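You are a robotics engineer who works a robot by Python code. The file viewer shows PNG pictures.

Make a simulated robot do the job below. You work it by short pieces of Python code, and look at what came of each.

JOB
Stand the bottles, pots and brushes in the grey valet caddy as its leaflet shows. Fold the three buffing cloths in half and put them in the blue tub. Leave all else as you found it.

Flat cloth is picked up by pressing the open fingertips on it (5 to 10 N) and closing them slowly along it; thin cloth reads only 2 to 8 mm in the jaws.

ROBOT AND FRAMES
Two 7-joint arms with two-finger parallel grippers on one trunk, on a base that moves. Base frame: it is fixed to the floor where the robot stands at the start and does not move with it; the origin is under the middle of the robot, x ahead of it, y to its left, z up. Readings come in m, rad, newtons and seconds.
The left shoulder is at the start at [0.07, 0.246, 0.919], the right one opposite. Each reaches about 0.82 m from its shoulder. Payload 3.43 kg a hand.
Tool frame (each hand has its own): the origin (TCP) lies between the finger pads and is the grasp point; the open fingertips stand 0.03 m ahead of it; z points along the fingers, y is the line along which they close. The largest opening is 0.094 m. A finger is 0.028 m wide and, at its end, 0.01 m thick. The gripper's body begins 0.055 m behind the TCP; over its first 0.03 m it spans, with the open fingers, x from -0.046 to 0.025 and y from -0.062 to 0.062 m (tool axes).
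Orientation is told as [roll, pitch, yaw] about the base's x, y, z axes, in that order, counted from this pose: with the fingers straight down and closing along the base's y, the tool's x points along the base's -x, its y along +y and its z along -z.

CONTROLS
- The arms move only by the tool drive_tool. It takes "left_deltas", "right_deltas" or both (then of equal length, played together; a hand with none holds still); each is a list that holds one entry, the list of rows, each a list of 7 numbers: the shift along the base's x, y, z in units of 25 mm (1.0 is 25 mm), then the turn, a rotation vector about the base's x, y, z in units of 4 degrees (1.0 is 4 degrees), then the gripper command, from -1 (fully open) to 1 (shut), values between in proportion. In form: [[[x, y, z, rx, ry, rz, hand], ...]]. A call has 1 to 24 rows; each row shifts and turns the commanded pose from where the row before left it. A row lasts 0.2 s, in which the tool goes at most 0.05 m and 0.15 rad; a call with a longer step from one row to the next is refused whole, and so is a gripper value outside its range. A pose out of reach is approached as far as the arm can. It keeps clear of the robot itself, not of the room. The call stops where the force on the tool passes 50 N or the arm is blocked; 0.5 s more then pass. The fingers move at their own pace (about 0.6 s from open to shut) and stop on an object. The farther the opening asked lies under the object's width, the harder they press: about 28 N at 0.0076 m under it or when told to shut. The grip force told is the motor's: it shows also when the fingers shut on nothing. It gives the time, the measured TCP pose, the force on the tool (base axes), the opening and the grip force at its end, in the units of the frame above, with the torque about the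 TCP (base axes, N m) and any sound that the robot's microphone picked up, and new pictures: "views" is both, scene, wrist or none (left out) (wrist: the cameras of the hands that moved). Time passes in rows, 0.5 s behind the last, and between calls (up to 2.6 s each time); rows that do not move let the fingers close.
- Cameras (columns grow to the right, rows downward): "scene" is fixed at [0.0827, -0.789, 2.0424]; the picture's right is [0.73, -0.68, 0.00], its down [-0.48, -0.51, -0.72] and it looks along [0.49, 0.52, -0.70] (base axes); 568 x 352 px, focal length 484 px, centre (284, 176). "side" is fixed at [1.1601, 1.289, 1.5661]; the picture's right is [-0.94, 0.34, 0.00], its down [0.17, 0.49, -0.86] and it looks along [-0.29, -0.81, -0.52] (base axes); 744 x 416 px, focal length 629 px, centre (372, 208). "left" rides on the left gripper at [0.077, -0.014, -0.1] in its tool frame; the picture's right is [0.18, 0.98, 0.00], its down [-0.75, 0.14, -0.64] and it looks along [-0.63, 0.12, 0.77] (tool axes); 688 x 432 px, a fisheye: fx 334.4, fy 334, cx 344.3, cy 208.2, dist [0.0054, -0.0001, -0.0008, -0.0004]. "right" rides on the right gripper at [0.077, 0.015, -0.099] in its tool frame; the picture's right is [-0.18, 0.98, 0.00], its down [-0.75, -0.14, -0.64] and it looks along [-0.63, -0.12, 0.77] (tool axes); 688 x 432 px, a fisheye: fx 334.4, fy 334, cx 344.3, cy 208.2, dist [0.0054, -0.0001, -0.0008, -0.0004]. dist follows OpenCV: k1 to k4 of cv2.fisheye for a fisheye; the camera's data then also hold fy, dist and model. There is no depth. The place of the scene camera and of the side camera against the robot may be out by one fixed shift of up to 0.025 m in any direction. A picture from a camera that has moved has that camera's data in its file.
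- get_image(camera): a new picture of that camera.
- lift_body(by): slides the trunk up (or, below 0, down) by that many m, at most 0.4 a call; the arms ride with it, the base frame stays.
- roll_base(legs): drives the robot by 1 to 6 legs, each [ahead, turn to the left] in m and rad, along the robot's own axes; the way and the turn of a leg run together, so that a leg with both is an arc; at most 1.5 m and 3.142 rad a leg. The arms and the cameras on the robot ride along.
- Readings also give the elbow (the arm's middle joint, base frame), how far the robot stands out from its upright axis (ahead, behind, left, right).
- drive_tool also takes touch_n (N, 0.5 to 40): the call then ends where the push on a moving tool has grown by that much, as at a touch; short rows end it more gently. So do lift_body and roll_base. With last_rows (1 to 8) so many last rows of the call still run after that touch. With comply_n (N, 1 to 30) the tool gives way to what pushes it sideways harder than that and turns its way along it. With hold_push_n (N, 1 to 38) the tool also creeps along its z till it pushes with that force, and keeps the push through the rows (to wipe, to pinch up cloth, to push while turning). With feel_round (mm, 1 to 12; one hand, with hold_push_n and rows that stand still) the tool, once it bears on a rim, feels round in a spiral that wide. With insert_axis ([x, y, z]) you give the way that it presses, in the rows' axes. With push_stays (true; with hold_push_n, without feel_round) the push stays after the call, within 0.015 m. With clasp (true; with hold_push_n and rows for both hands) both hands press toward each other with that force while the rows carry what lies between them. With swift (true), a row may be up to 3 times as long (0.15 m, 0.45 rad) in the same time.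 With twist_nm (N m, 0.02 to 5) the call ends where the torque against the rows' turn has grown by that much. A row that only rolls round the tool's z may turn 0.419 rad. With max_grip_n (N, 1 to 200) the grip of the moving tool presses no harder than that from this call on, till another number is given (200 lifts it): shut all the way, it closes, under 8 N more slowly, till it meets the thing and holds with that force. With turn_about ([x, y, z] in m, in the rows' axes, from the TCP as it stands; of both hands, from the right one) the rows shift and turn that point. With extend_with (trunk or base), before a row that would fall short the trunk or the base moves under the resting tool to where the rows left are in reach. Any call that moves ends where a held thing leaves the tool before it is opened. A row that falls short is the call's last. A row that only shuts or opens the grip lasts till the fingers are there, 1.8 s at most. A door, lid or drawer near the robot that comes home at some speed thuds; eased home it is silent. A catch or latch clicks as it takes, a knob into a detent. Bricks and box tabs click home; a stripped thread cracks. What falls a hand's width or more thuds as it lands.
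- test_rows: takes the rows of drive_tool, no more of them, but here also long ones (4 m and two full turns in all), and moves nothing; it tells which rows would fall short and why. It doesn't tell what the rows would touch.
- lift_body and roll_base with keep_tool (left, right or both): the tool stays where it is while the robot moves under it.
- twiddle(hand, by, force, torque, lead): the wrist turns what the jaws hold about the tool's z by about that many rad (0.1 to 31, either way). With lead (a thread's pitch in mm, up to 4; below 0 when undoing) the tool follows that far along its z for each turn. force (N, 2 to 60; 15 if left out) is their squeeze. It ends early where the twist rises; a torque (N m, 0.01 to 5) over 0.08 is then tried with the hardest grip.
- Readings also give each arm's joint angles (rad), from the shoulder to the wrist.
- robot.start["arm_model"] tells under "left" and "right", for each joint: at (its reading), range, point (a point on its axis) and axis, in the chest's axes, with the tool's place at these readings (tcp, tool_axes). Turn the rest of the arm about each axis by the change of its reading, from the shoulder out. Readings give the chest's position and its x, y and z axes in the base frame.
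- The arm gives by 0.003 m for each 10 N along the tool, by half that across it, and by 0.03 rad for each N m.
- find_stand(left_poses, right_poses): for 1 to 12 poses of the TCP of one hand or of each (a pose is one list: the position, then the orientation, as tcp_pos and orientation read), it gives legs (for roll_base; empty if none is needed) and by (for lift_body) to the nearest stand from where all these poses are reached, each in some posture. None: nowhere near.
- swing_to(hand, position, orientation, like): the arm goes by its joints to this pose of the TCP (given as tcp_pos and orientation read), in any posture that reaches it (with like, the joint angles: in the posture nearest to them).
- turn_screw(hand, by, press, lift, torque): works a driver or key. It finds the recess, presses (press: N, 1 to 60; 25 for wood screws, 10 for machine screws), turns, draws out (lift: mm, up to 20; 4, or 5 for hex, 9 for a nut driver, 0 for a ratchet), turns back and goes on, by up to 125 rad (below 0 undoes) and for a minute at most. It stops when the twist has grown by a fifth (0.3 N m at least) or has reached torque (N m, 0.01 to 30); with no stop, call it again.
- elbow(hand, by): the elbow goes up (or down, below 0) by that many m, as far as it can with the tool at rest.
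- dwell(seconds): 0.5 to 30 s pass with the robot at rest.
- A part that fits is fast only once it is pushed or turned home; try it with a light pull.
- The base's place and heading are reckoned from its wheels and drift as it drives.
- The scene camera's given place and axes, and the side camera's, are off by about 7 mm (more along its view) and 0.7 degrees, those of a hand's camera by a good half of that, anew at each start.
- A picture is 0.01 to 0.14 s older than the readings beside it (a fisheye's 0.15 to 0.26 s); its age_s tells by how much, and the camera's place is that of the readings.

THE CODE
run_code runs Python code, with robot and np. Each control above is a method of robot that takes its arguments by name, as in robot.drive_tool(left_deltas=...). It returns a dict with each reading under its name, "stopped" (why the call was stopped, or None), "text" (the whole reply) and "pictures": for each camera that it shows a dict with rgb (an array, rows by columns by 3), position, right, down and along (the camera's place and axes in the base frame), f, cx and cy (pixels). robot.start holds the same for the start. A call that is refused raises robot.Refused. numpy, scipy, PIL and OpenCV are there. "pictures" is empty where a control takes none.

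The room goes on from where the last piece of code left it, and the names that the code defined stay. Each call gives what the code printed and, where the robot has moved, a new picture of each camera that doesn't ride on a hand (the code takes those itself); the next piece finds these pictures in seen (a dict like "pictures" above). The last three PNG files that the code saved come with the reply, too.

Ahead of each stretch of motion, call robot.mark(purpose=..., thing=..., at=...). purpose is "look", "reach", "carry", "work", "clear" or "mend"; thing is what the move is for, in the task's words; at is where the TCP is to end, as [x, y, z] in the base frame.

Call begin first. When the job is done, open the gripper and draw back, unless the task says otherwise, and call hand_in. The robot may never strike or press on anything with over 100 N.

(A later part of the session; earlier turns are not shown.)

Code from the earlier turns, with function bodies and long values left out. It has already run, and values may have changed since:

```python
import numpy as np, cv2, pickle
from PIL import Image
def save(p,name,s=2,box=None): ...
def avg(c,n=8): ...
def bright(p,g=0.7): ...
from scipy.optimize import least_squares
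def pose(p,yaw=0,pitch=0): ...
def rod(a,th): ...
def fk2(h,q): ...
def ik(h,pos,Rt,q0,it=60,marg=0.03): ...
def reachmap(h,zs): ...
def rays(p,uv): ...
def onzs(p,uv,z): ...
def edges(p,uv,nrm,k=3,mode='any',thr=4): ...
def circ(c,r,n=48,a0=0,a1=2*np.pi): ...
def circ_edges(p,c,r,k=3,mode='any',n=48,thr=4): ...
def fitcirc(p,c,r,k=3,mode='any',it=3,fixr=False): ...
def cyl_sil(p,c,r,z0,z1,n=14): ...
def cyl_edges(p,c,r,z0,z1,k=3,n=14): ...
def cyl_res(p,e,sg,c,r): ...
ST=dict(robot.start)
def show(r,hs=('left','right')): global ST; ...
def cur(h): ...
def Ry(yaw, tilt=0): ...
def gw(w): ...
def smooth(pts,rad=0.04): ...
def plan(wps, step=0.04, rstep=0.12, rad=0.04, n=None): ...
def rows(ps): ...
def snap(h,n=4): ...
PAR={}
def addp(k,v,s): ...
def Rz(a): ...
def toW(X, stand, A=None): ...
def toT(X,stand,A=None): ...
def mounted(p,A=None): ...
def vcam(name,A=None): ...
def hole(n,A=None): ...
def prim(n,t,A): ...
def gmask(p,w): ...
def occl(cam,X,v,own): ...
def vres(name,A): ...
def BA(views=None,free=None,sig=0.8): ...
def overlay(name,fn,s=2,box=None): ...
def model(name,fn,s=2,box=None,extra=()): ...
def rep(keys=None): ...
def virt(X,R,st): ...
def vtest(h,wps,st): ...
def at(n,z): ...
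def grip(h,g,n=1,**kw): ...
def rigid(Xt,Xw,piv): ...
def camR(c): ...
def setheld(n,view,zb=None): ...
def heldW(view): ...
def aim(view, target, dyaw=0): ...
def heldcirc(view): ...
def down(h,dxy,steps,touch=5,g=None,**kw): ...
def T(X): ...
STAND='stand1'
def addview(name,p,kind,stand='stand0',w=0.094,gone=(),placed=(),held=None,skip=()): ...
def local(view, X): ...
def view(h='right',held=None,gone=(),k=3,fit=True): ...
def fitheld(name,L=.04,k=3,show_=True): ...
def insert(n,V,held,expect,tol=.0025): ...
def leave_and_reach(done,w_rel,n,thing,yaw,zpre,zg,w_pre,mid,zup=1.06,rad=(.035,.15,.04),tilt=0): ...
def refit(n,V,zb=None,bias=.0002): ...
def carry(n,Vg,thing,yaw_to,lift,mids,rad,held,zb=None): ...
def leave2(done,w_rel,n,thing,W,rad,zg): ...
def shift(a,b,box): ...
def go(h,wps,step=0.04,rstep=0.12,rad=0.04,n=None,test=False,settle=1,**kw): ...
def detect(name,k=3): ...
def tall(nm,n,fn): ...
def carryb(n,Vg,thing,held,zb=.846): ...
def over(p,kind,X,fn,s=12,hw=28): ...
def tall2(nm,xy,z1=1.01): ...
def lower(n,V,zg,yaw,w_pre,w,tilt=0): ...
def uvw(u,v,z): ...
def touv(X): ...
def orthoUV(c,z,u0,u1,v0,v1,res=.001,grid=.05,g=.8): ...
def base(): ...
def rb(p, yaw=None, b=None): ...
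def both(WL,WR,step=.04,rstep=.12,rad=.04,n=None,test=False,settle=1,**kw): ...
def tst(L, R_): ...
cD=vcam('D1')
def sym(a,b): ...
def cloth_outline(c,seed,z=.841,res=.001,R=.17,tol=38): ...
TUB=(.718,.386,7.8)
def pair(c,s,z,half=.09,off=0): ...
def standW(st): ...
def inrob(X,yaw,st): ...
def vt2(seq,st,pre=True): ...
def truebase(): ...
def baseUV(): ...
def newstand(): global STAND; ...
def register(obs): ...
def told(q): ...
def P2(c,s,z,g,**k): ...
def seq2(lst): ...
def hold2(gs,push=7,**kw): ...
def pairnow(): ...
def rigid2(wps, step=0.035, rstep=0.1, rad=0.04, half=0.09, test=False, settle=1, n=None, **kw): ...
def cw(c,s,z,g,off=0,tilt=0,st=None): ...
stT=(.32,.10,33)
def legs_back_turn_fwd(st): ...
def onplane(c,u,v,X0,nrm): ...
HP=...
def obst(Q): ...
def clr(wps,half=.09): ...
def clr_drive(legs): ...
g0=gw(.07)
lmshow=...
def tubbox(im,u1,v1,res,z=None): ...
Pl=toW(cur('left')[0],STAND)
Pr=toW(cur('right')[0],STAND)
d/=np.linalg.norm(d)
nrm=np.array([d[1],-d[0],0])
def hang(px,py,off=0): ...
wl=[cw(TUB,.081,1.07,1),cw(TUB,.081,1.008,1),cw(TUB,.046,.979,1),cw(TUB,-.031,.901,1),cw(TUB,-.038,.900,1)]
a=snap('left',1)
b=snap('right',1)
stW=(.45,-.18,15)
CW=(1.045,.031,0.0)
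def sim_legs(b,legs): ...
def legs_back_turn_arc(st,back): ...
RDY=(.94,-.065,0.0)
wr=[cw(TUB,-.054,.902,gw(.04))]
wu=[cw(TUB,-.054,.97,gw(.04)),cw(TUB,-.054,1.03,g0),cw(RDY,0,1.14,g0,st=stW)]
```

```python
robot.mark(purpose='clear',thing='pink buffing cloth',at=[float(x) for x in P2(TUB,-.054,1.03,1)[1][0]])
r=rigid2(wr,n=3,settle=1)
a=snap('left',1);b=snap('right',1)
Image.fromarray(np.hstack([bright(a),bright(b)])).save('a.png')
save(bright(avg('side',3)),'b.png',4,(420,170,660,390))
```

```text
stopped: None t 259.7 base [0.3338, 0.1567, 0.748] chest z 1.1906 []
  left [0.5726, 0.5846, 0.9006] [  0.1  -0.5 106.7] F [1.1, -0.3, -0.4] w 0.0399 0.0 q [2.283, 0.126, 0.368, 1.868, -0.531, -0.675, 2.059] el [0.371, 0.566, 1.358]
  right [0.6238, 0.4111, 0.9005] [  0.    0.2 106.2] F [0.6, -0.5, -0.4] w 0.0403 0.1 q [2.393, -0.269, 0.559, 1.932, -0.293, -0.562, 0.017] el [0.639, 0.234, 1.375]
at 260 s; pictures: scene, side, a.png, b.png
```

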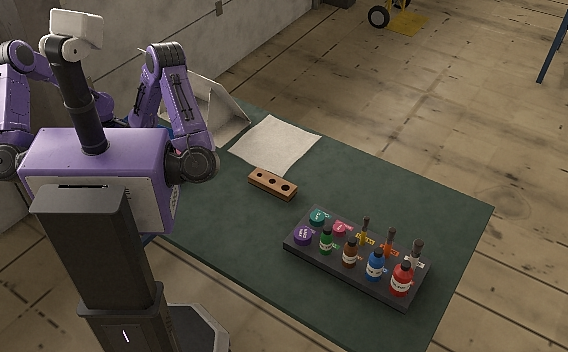

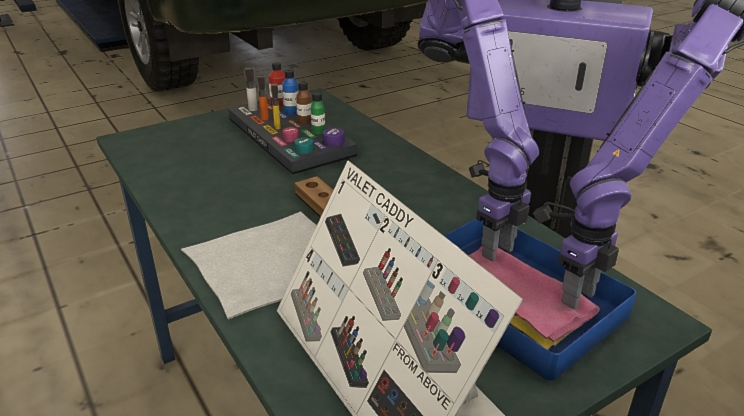

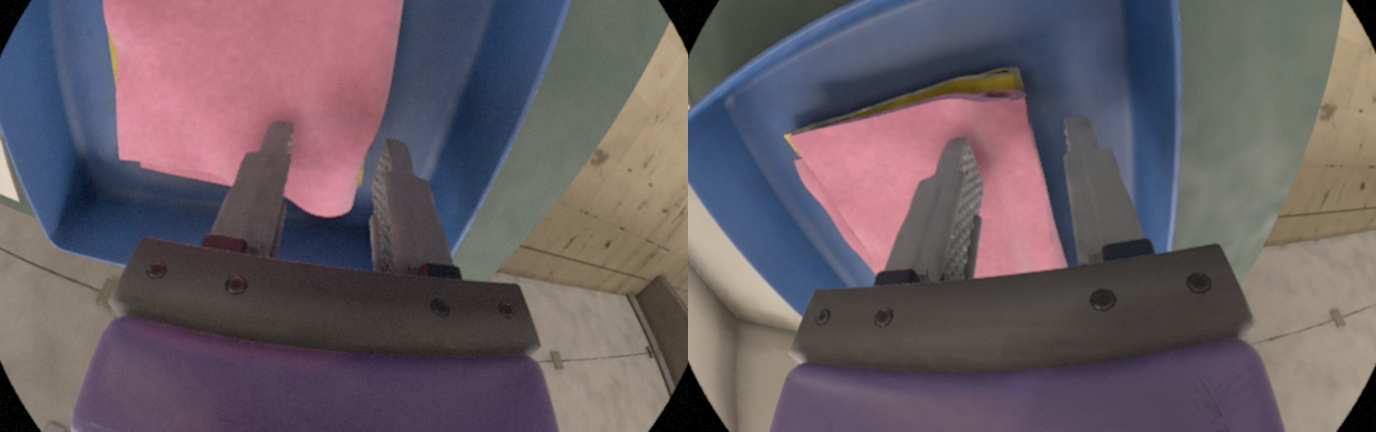

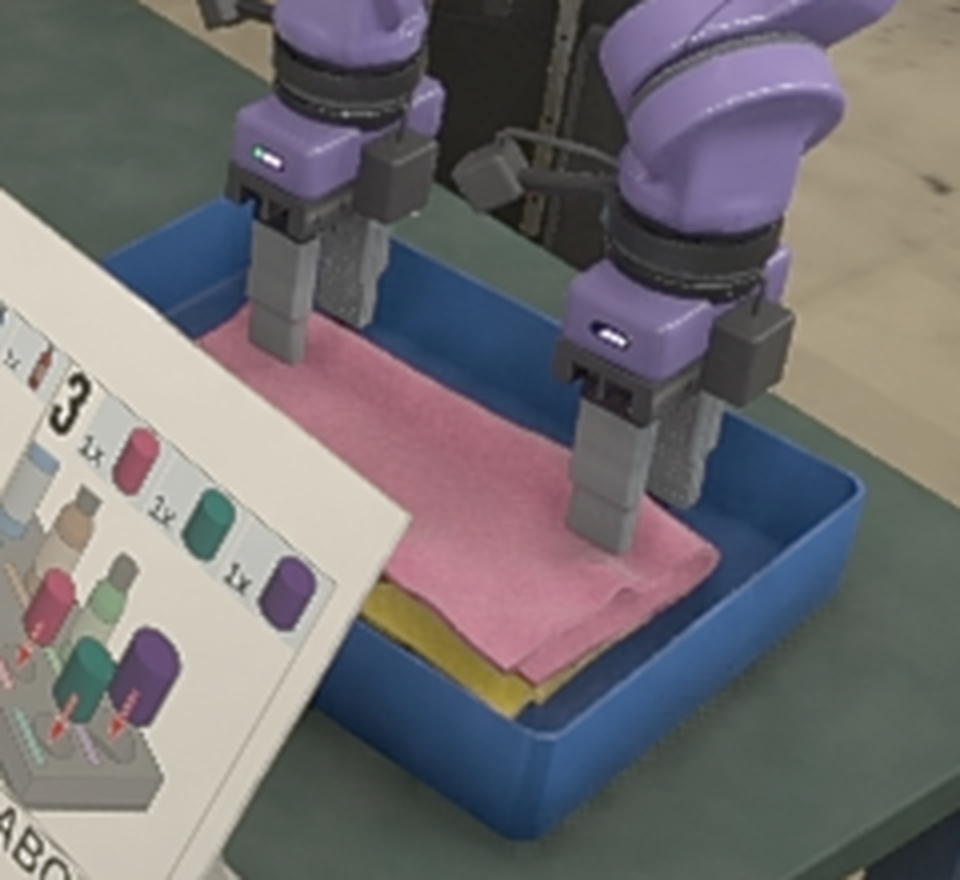

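```python
r=rigid2(wu,step=.035,rad=[.01,.04],settle=1)
VL=view('left',fit=False);VR=view('right',fit=False)
ims=[orthoUV(vcam(V),.858,.56,.88,.20,.57,.00055,.05) for V in(VL,VR)]
Image.fromarray(np.hstack(ims)).save('a.png')
save(bright(avg('side',5)),'b.png',5,(440,210,650,380))
```

```text
stopped: None t 262.6 base [0.3338, 0.1567, 0.748] chest z 1.1912 []
  left [0.6718, 0.5669, 1.1396] [  0.2   0.1 117.6] F [0.3, -0.1, -1.0] w 0.0699 0.2 q [2.538, 0.045, 0.581, 1.431, 0.052, -1.461, 2.327] el [0.353, 0.51, 1.416]
  right [0.7554, 0.4079, 1.14] [  0.1   0.  117.9] F [0.6, -0.2, -0.4] w 0.0699 0.1 q [2.669, 0.223, 0.599, 1.714, -0.077, -1.389, -0.237] el [0.696, 0.0951, 1.435]
at 263 s; pictures: scene, side, a.png, b.png
```

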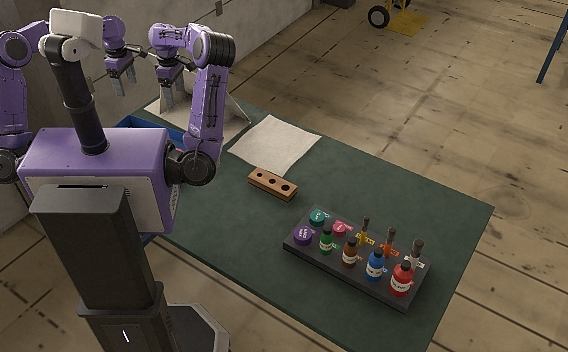

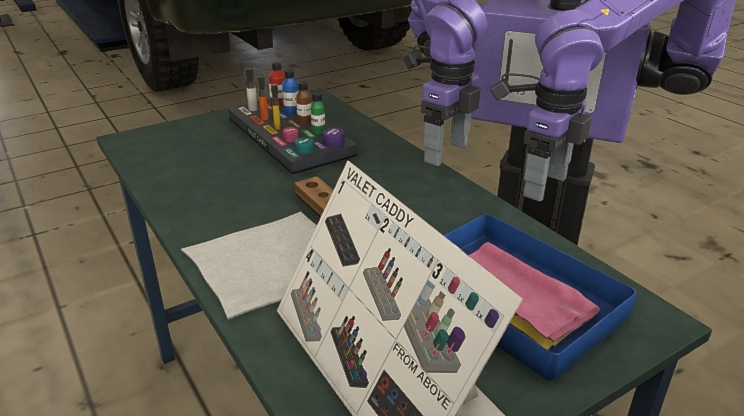

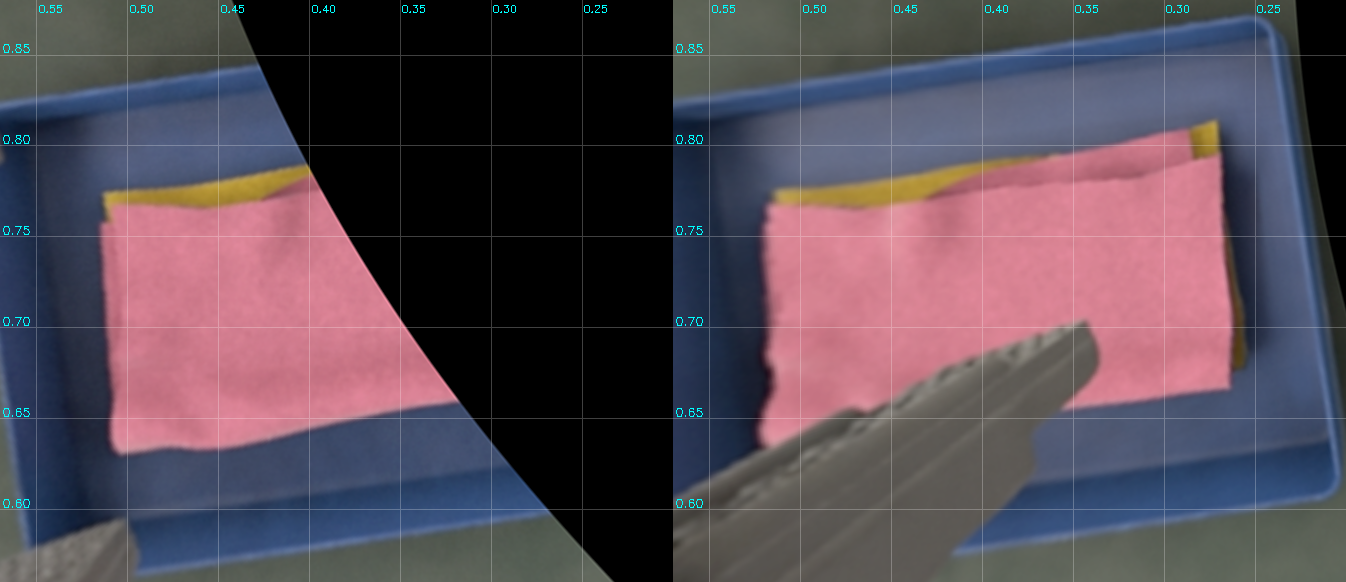

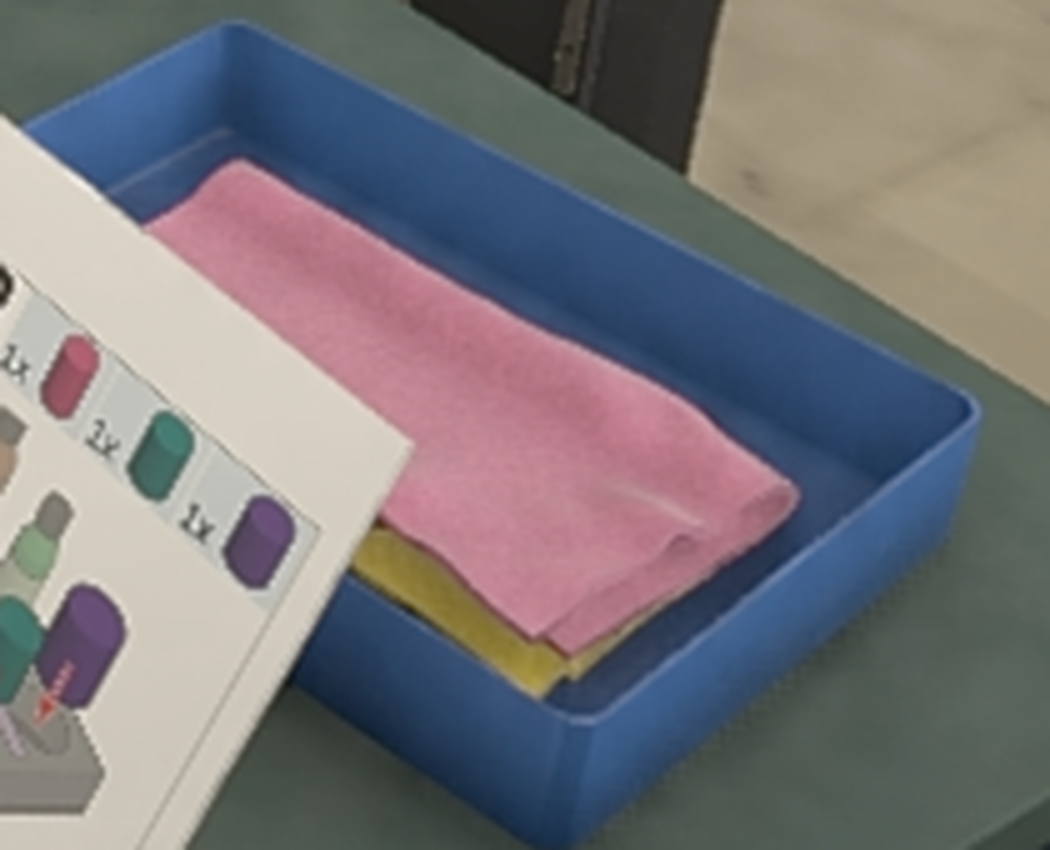

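```python
stW=(.44,-.19,15)
legs=legs_back_turn_arc(stW,.42);c=clr_drive(legs);print(legs,c)
if c[0][0]>.05 and c[0][1]>.08:
    robot.mark(purpose='reach',thing='white buffing cloth',at=[float(x) for x in P2(CW,0,.877,g0,off=-.008)[1][0]])
    r=robot.roll_base(legs=legs);show(r)
    newstand();show(robot.dwell(seconds=.5));print(baseUV(),PAR[STAND])
    VL=view('left',fit=False);VR=view('right',fit=False)
    lmshow(VL,'a.png');lmshow(VR,'b.png')
```

```text
[[-0.42, 0], [0, -1.019737885314326], [0.44541917523817354, 0.6848507378553967]] (array([0.0941, 0.111 ]), array([ 0.44, -0.19, 15.  ]))
stopped: None t 270.8 base [0.4766, -0.0993, 0.398] chest z 1.1912 []
  left [0.9359, 0.1637, 1.1403] [ 0.  -0.1 97.6] F [0.3, -0.5, 0.3] w 0.0699 0.1 q [2.543, 0.04, 0.576, 1.433, 0.056, -1.456, 2.332] el [0.617, 0.221, 1.417]
  right [0.9582, -0.0145, 1.1401] [ 0.   0.  97.4] F [0.8, -0.6, 0.1] w 0.0699 0.1 q [2.67, 0.223, 0.597, 1.716, -0.077, -1.388, -0.237] el [0.793, -0.286, 1.435]
stopped: None t 271.3 base [0.4766, -0.0993, 0.398] chest z 1.1912 []
  left [0.9362, 0.1642, 1.1401] [ 0.   0.  97.6] F [0.6, -0.3, -0.6] w 0.0699 0.1 q [2.543, 0.04, 0.576, 1.433, 0.056, -1.456, 2.33] el [0.617, 0.221, 1.417]
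  right [0.9585, -0.0141, 1.1399] [ 0.   0.  97.4] F [0.7, -0.4, -0.1] w 0.0699 0.0 q [2.67, 0.223, 0.597, 1.716, -0.077, -1.388, -0.239] el [0.793, -0.286, 1.435]
[ 0.4547 -0.1934 14.1341] [0.0102 0.0148 0.0791 0.0011]
L59 wNL [708. 313.]
L59 wFL [338. 270.]
L59 sV [874.  66.]
L59 tFL [725. 675.]
L59 tFR [754. 457.]
L59 tNR [1045.  457.]
L59 tNL [928. 668.]
L59 TNL [954. 663.]
R60 yFL [342. 216.]
R60 yNL [745. 134.]
R60 wFR [378. 281.]
R60 wNR [768. 195.]
R60 wNL [809. 475.]
R60 wFL [508. 518.]
R60 sR [860. 113.]
R60 sD [869. 201.]
R60 sV [875. 280.]
R60 tFL [909. 712.]
R60 tFR [877. 573.]
R60 tNR [1123.  499.]
R60 tNL [1082.  664.]
R60 TNL [1112.  644.]
at 271 s; pictures: scene, side, a.png, b.png
```

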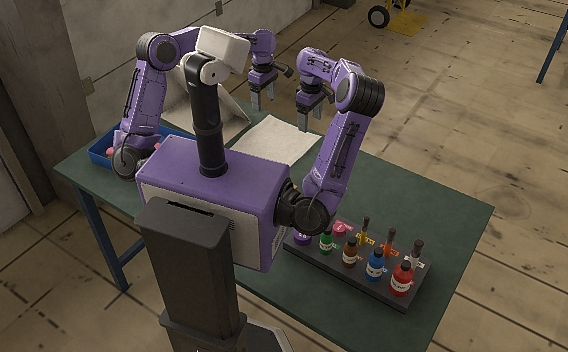

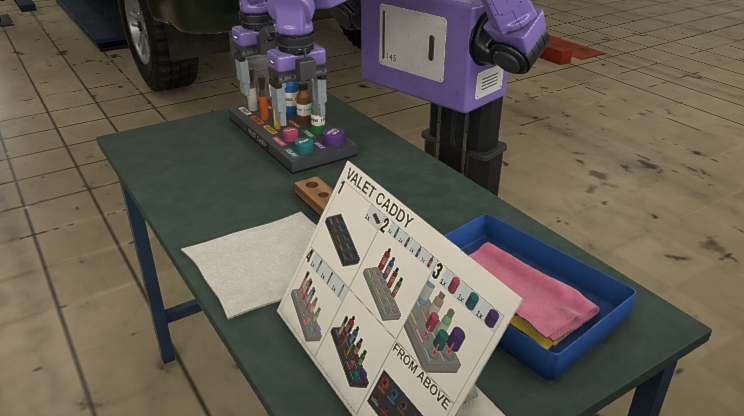

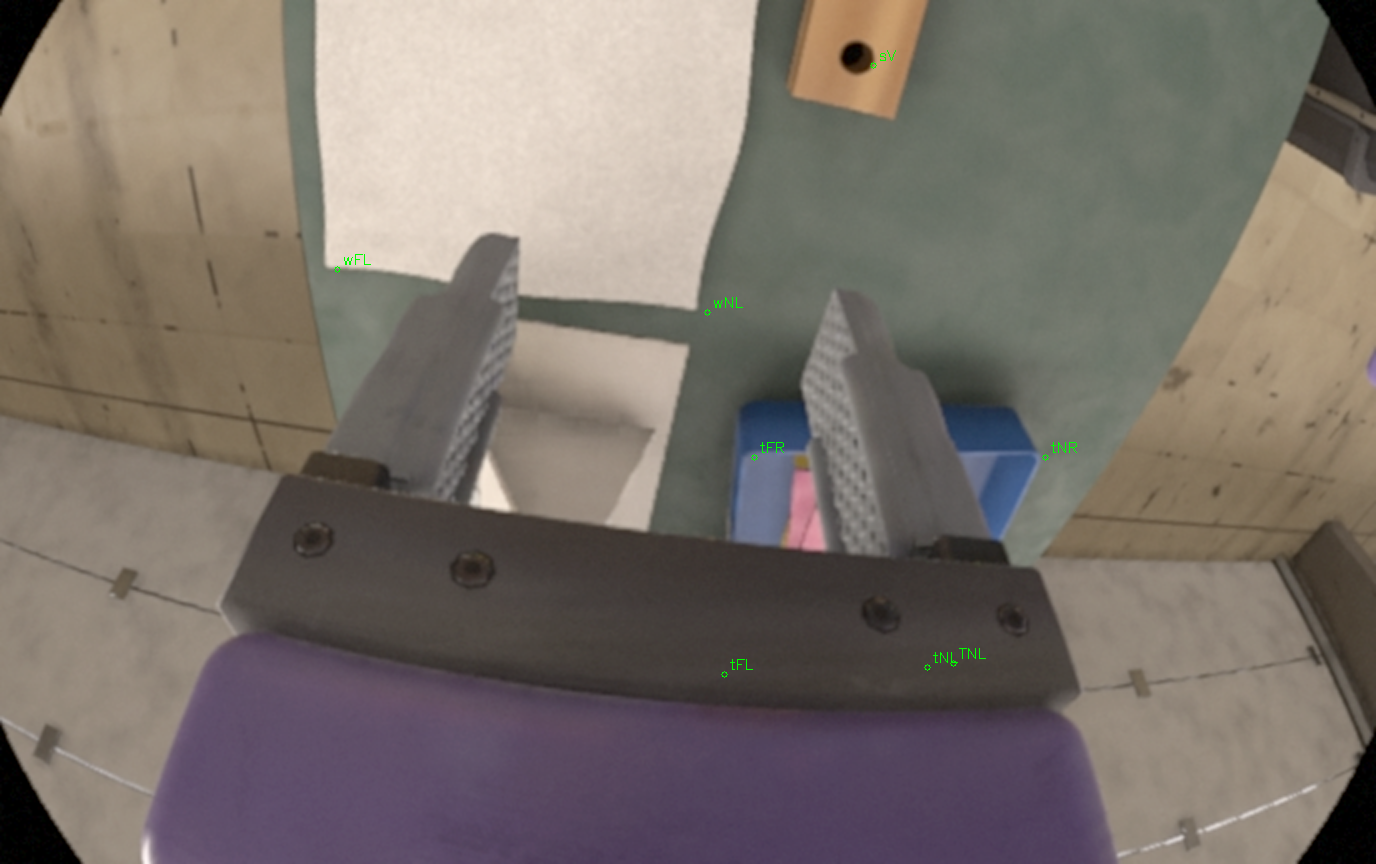

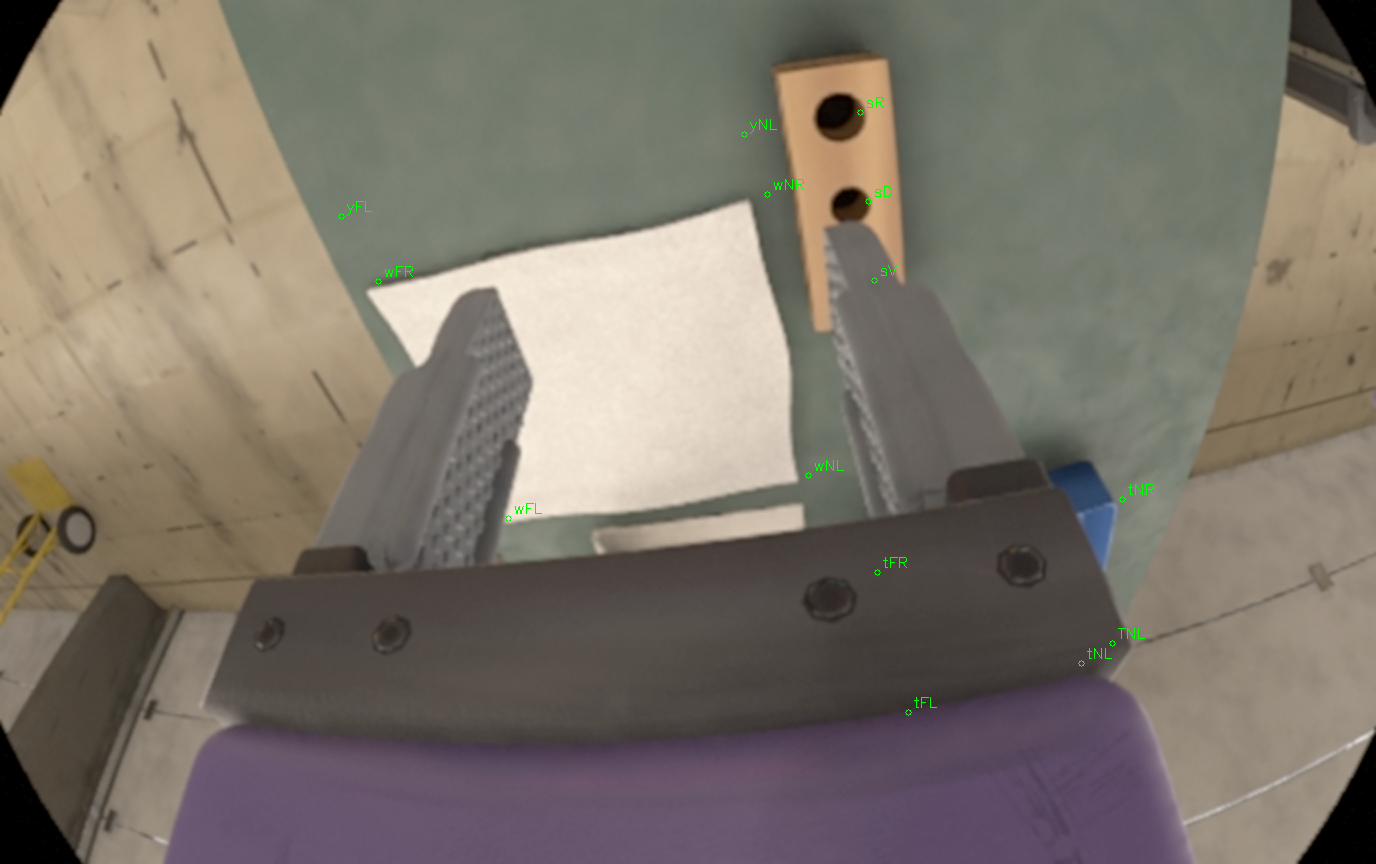

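```python
register([(VL,'wFL',(326,267)),(VL,'wNL',(696,309)),(VL,'sV',(857,57)),(VR,'wFR',(367,291)),(VR,'wNR',(750,200)),(VR,'wNL',(797,482)),(VR,'sR',(840,117)),(VR,'sD',(851,206))])
ims=[orthoUV(vcam(V),.842,.80,1.22,-.16,.26,.00062,.05) for V in(VL,VR)]
Image.fromarray(np.hstack(ims)).save('a.png')
print(HP.min(0),HP.max(0),len(HP))
print(robot.start['arm_model']['left'])
```

```text
stand [-0.0016  0.0135  0.0741] was [0.0102 0.0148 0.0791 0.0011] res mm [ 0.8 -3.7 -1.  -2.6  0.1 -3.2  0.5  2.7 -0.   0.5 -0.3  5.1  0.2  0.5
 -0.4  0.9]
[ 0.4429 -0.192  13.8467]
[-0.055 -0.064 -0.24 ] [0.105 0.064 0.03 ] 80
{'at': [2.16281, -0.22183, 0.95679, 0.29601, 0.27838, -2.49914, 1.47655], 'range': [[-1.15192, 2.96706], [-0.40143, 2.56563], [-2.56563, 2.56563], [0.03491, 2.51327], [-2.86234, 2.86234], [-2.86234, 2.86234], [-3.00197, 3.00197]], 'point': [[0.0699, 0.1772, 0.0001], [0.0699, 0.2464, 0.0], [0.1402, 0.2273, 0.0473], [0.3094, 0.1591, 0.1405], [0.3997, 0.1324, 0.1993], [0.5873, 0.0316, 0.2794], [0.5873, 0.0315, 0.2244]], 'axis': [[0.0, -1.0, 0.0001], [-0.5581, 0.0001, 0.8298], [-0.8095, 0.2199, -0.5444], [0.5613, 0.5619, -0.6076], [-0.8245, 0.443, -0.352], [-0.8628, -0.0801, 0.4992], [-0.0013, 0.0018, 1.0]], 'slides': [False, False, False, False, False, False, False], 'tcp': [0.5875, 0.0313, 0.0894], 'tool_axes': [[-1.0, 0.0007, -0.0013], [0.0007, 1.0, -0.0018], [0.0013, -0.0018, -1.0]]}
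at 271 s; pictures: a.png
```

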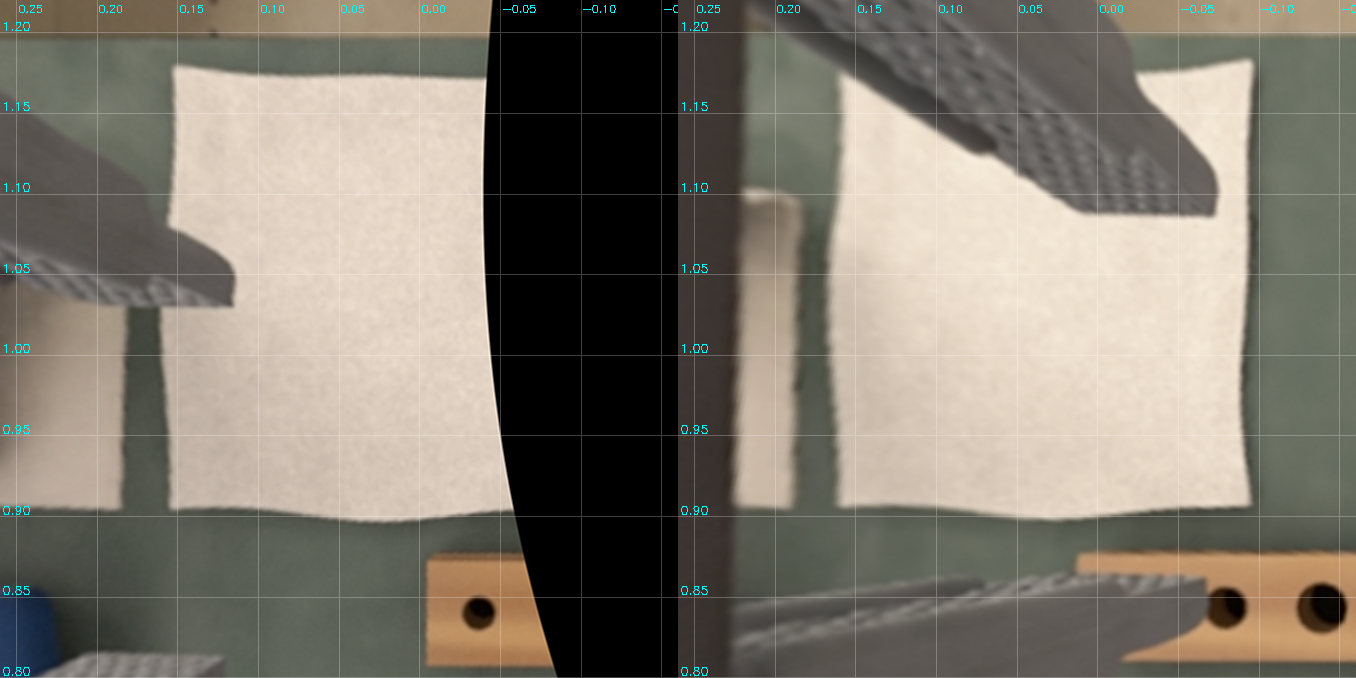

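```python
CW=(1.042,.023,0.0)
w1=[cw(CW,0,1.07,g0,off=-.012),cw(CW,0,.965,g0)]
print(rigid2(w1+[cw(CW,0,.872,g0)],test=True),clr(w1),clr(w1+[cw(CW,0,.872,g0)]))
r=rigid2(w1,step=.03,settle=0)
for h in('left','right'): print(h,touv(toW(cur(h)[0],STAND)),'elbow',touv(toW(np.array(ST[h+'_elbow']),STAND)))
a=snap('left',1);b=snap('right',1)
Image.fromarray(np.hstack([bright(a),bright(b)])).save('a.png')
save(bright(avg('side',3)),'b.png',3,(160,0,480,330))
save(bright(avg('scene',3)),'c.png',4,(120,20,380,220))
```

```text
every row is in reach [0.024 0.222] [0.024  0.1958]
stopped: None t 274.4 base [0.4766, -0.0993, 0.398] chest z 1.1907 []
  left [1.0208, 0.2953, 0.9636] [ 0.  -0.1 98.9] F [0.7, -0.6, 0.1] w 0.0699 0.0 q [1.927, 0.028, 0.417, 0.85, -0.059, -1.356, 2.035] el [0.706, 0.259, 1.267]
  right [1.0489, 0.1173, 0.9636] [ 0.   0.1 98.8] F [0.6, -0.7, -0.2] w 0.0699 0.0 q [1.943, -0.175, 0.538, 0.887, -0.106, -1.346, -0.367] el [0.861, -0.136, 1.27]
left [1.0419 0.1131 0.9647] elbow [0.7252 0.1263 1.2681]
right [ 1.0419 -0.0671  0.9647] elbow [ 0.8169 -0.2881  1.2711]
at 274 s; pictures: scene, side, a.png, b.png, c.png
```

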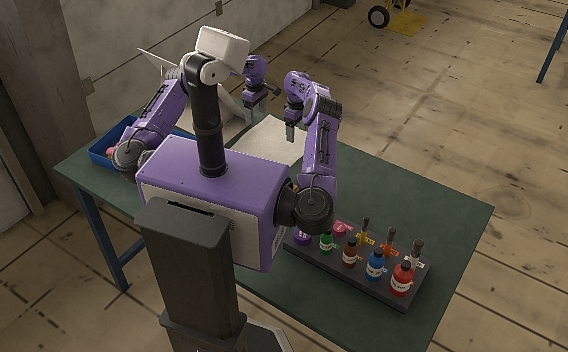

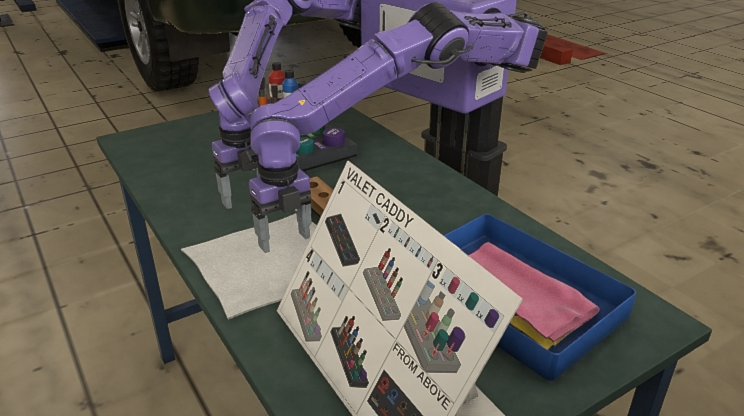

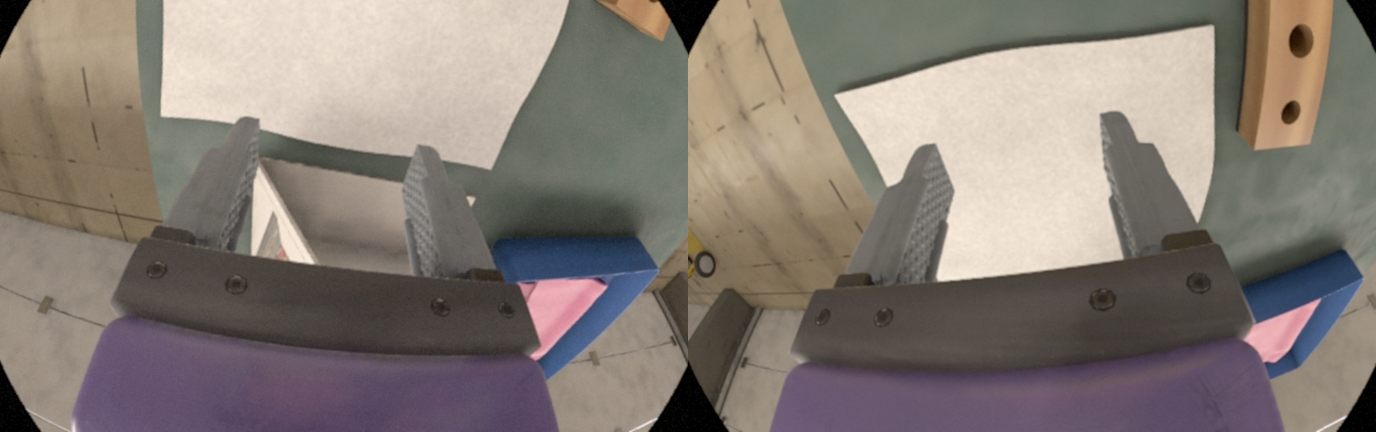

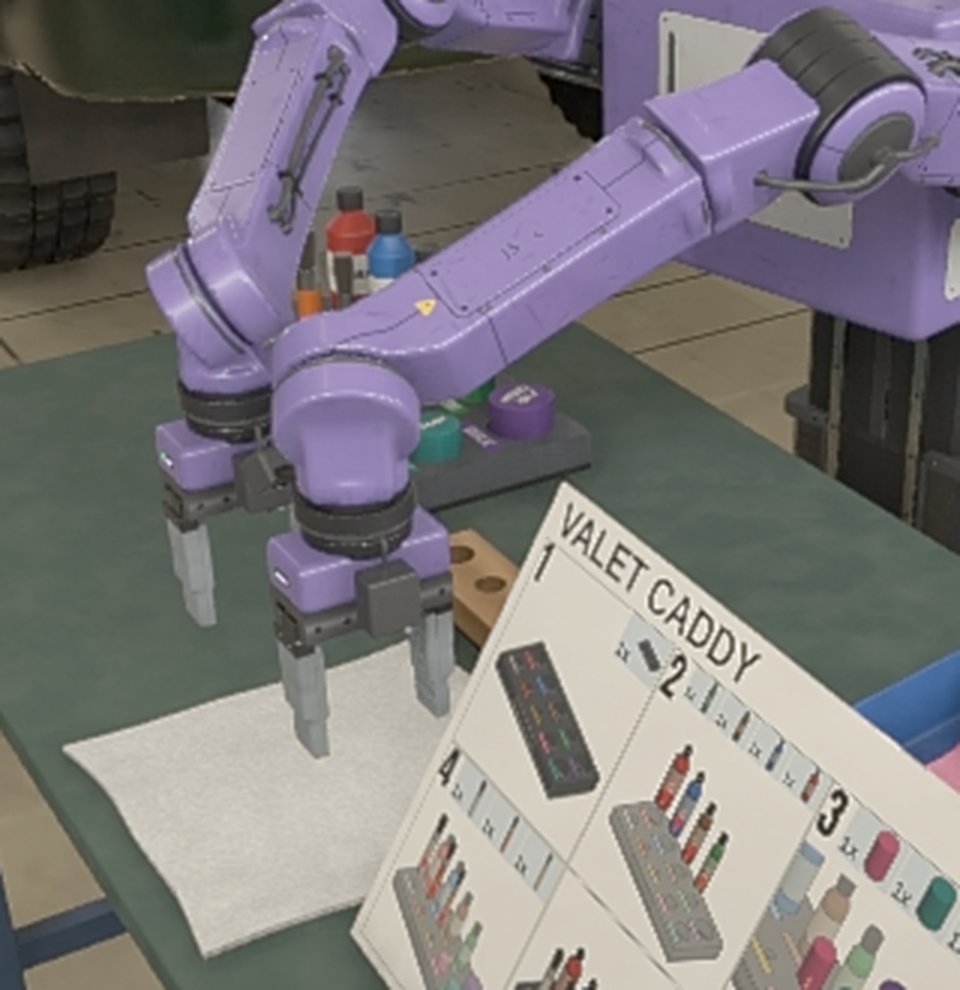

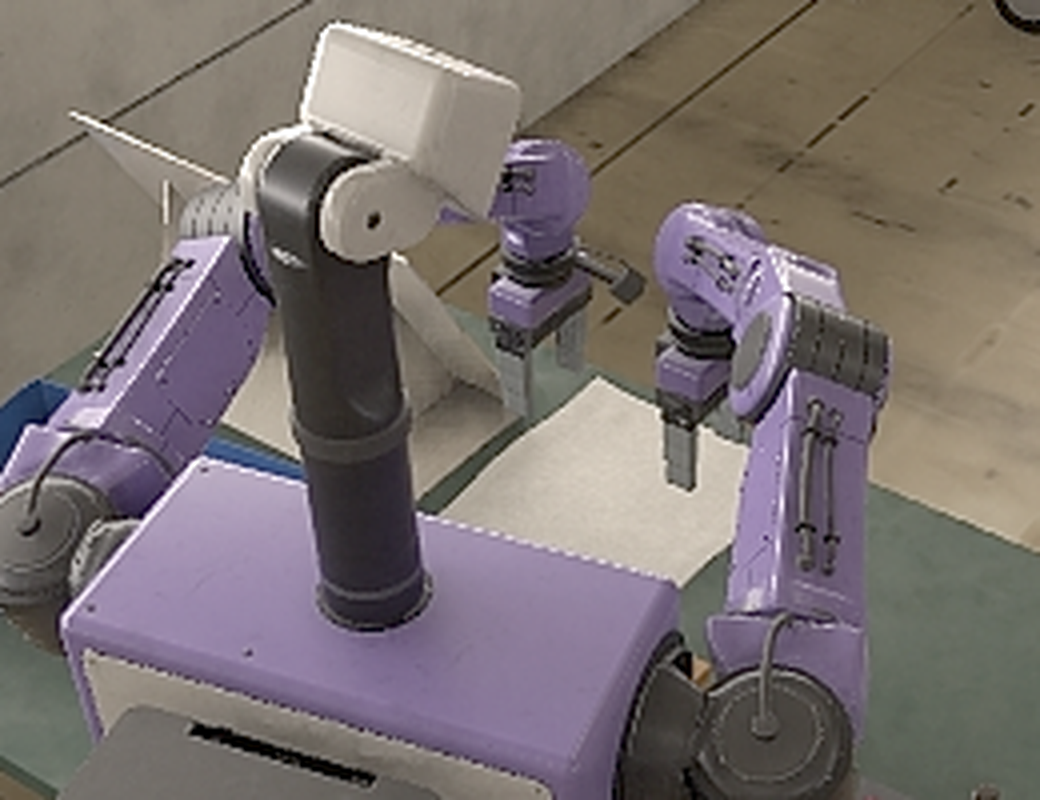

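```python
r=both(*seq2([P2(CW,0,.877,g0)]),step=.022,settle=0)
for h in('left','right'): print(h,touv(toW(cur(h)[0],STAND)),'elbow',touv(toW(np.array(ST[h+'_elbow']),STAND)))
VL2=view('left',fit=False);VR2=view('right',fit=False)
ims=[orthoUV(vcam(V),.843,.86,1.22,-.14,.24,.0006,.05) for V in(VL2,VR2)]
Image.fromarray(np.hstack(ims)).save('a.png')
S1=avg('side',3);save(bright(S1),'b.png',3,(160,0,480,330))
```

```text
stopped: None t 276.4 base [0.4766, -0.0993, 0.398] chest z 1.1907 []
  left [1.0197, 0.2954, 0.8761] [ 0.  -0.1 98.9] F [0.6, 0.0, -0.1] w 0.0699 0.1 q [1.73, -0.01, 0.374, 0.733, -0.087, -1.234, 1.97] el [0.719, 0.253, 1.209]
  right [1.0492, 0.1177, 0.8765] [ 0.   0.1 98.8] F [1.0, -0.3, 1.1] w 0.0699 0.0 q [1.737, -0.222, 0.475, 0.759, -0.164, -1.234, -0.421] el [0.864, -0.122, 1.211]
left [1.0408 0.1134 0.8772] elbow [0.7372 0.1183 1.2101]
right [ 1.0423 -0.0668  0.8776] elbow [ 0.822  -0.2747  1.2121]
at 276 s; pictures: scene, side, a.png, b.png
```

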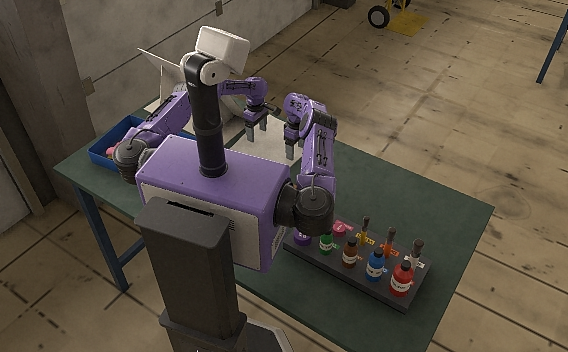

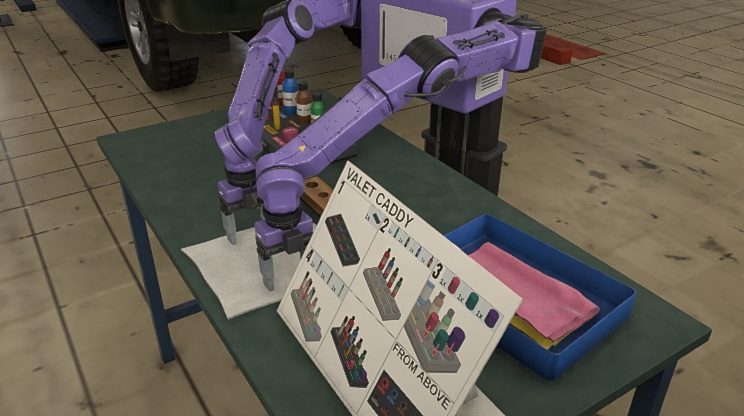

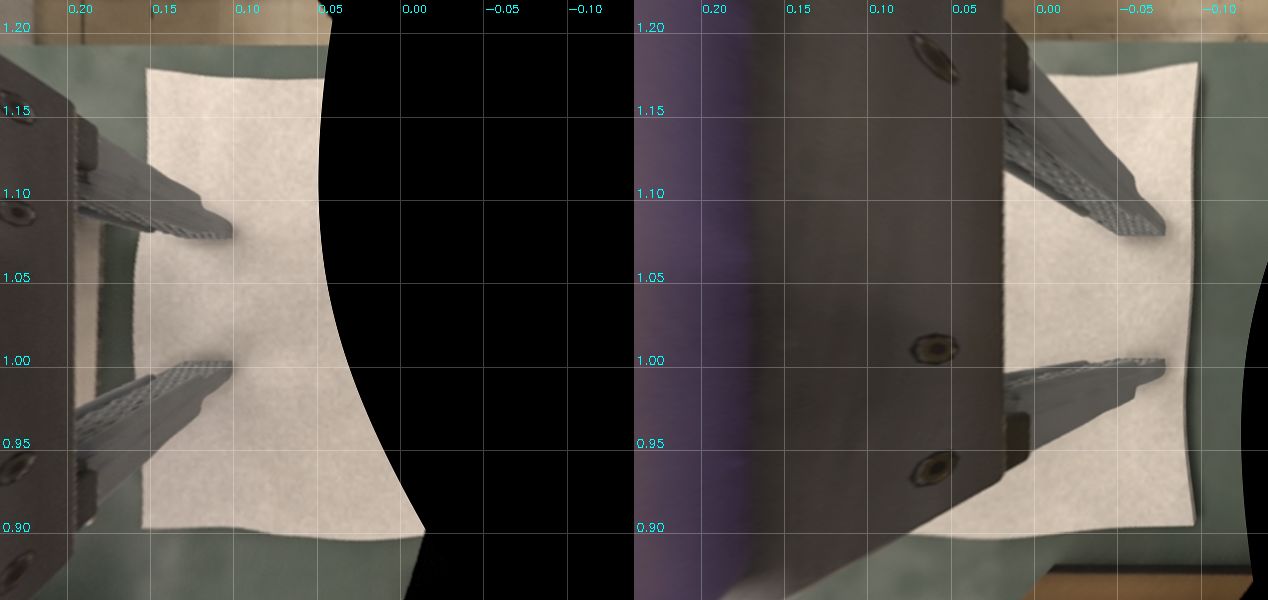

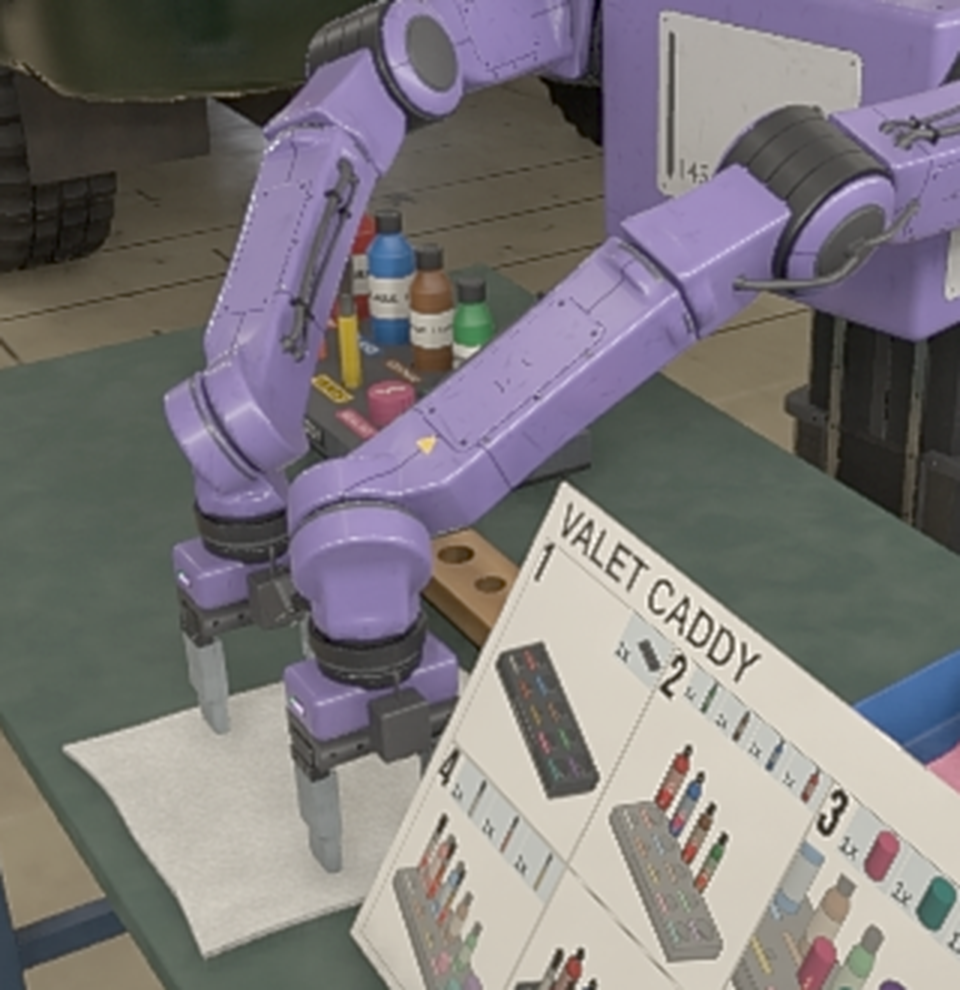

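```python
robot.mark(purpose='work',thing='white buffing cloth',at=[float(x) for x in P2(CW,0,.872,g0)[1][0]])
r=hold2([g0]*6)
r=hold2(list(np.linspace(g0,1,13)[1:])+[1,1])
a=snap('left',1);b=snap('right',1)
Image.fromarray(np.hstack([bright(a),bright(b)])).save('a.png')
for h in('left','right'): print(h,touv(toW(cur(h)[0],STAND)),'elbow',touv(toW(np.array(ST[h+'_elbow']),STAND)))
```

```text
stopped: None t 277.8 base [0.4766, -0.0993, 0.398] chest z 1.1908 []
  left [1.0199, 0.2954, 0.8735] [-0.1 -0.2 98.9] F [0.9, 0.3, 6.3] w 0.0699 0.1 q [1.714, -0.016, 0.372, 0.71, -0.086, -1.237, 1.967] el [0.719, 0.252, 1.205]
  right [1.049, 0.1176, 0.8747] [-0.2  0.  98.8] F [2.1, 0.3, 7.2] w 0.0699 0.0 q [1.726, -0.223, 0.471, 0.747, -0.166, -1.232, -0.424] el [0.863, -0.121, 1.208]
  TEXT []
stopped: None t 288.0 base [0.4766, -0.0993, 0.398] chest z 1.1908 []
  left [1.0194, 0.2949, 0.8734] [ 0.  -0.1 99.1] F [-1.2, -1.7, 7.5] w 0.0087 10.7 q [1.707, -0.019, 0.368, 0.7, -0.075, -1.246, 1.967] el [0.72, 0.251, 1.203]
  right [1.048, 0.1172, 0.8746] [ 0.1 -0.2 98.9] F [-0.1, 0.4, 6.7] w 0.0086 12.1 q [1.723, -0.222, 0.475, 0.744, -0.161, -1.237, -0.429] el [0.864, -0.122, 1.207]
  TEXT []
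left [1.0404 0.1129 0.8745] elbow [0.7378 0.1162 1.2041]
right [ 1.041  -0.0671  0.8757] elbow [ 0.822  -0.2747  1.2081]
at 288 s; pictures: scene, side, a.png
```

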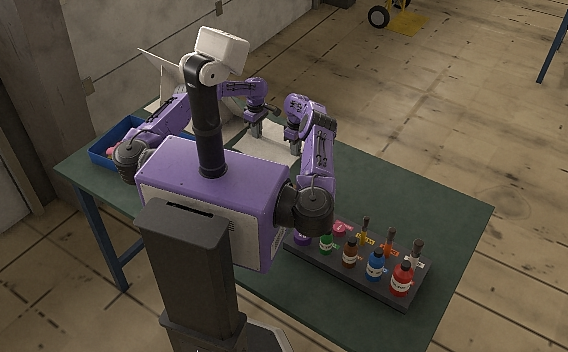

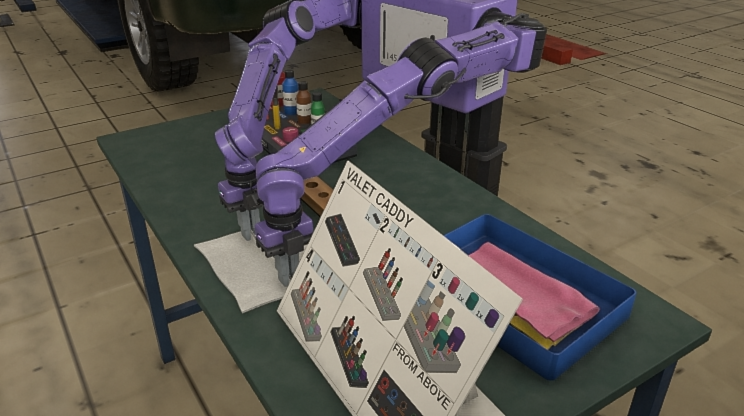

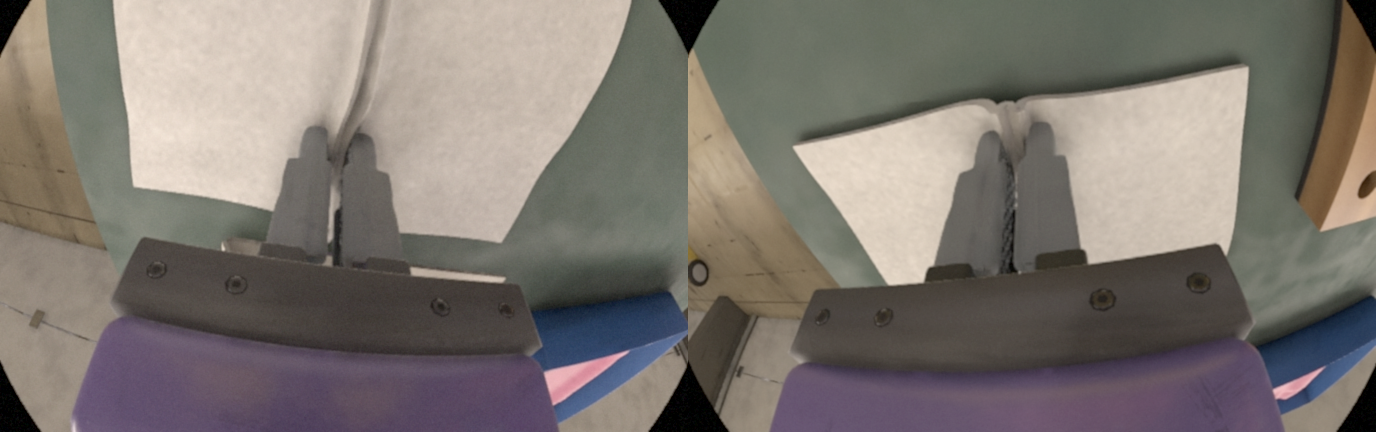

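```python
CW2=(1.0407,.023,0.0)
w2=[cw(CW2,0,1.0,1),cw(CW2,0,1.05,1,off=-.004),cw(TUB,.07,1.14,1,st=stT)]
t=rigid2(w2,step=.018,rad=[.01,.03],test=True);c=clr(w2);print(t,c)
if t.startswith('every') and c[0]>.02:
    r=rigid2(w2,step=.018,rad=[.01,.03],settle=2)
    a=snap('left',1);b=snap('right',1)
    Image.fromarray(np.hstack([bright(a),bright(b)])).save('a.png')
    save(bright(avg('side',3)),'b.png',3,(160,0,480,330))
```

```text
every row is in reach [0.0241 0.196 ]
stopped: None t 292.5 base [0.4766, -0.0993, 0.398] chest z 1.1912 []
  left [0.9935, 0.1991, 1.1351] [-0.1  0.1 87.8] F [1.4, -1.5, -0.5] w 0.0082 10.3 q [2.344, -0.021, 0.534, 1.087, 0.106, -1.597, 2.105] el [0.661, 0.221, 1.375]
  right [0.9867, 0.0188, 1.1362] [ 0.1  0.1 87.9] F [0.8, 0.2, 0.4] w 0.0082 11.3 q [2.583, 0.089, 0.553, 1.52, 0.026, -1.415, -0.143] el [0.8, -0.243, 1.424]
at 294 s; pictures: scene, side, a.png, b.png
```

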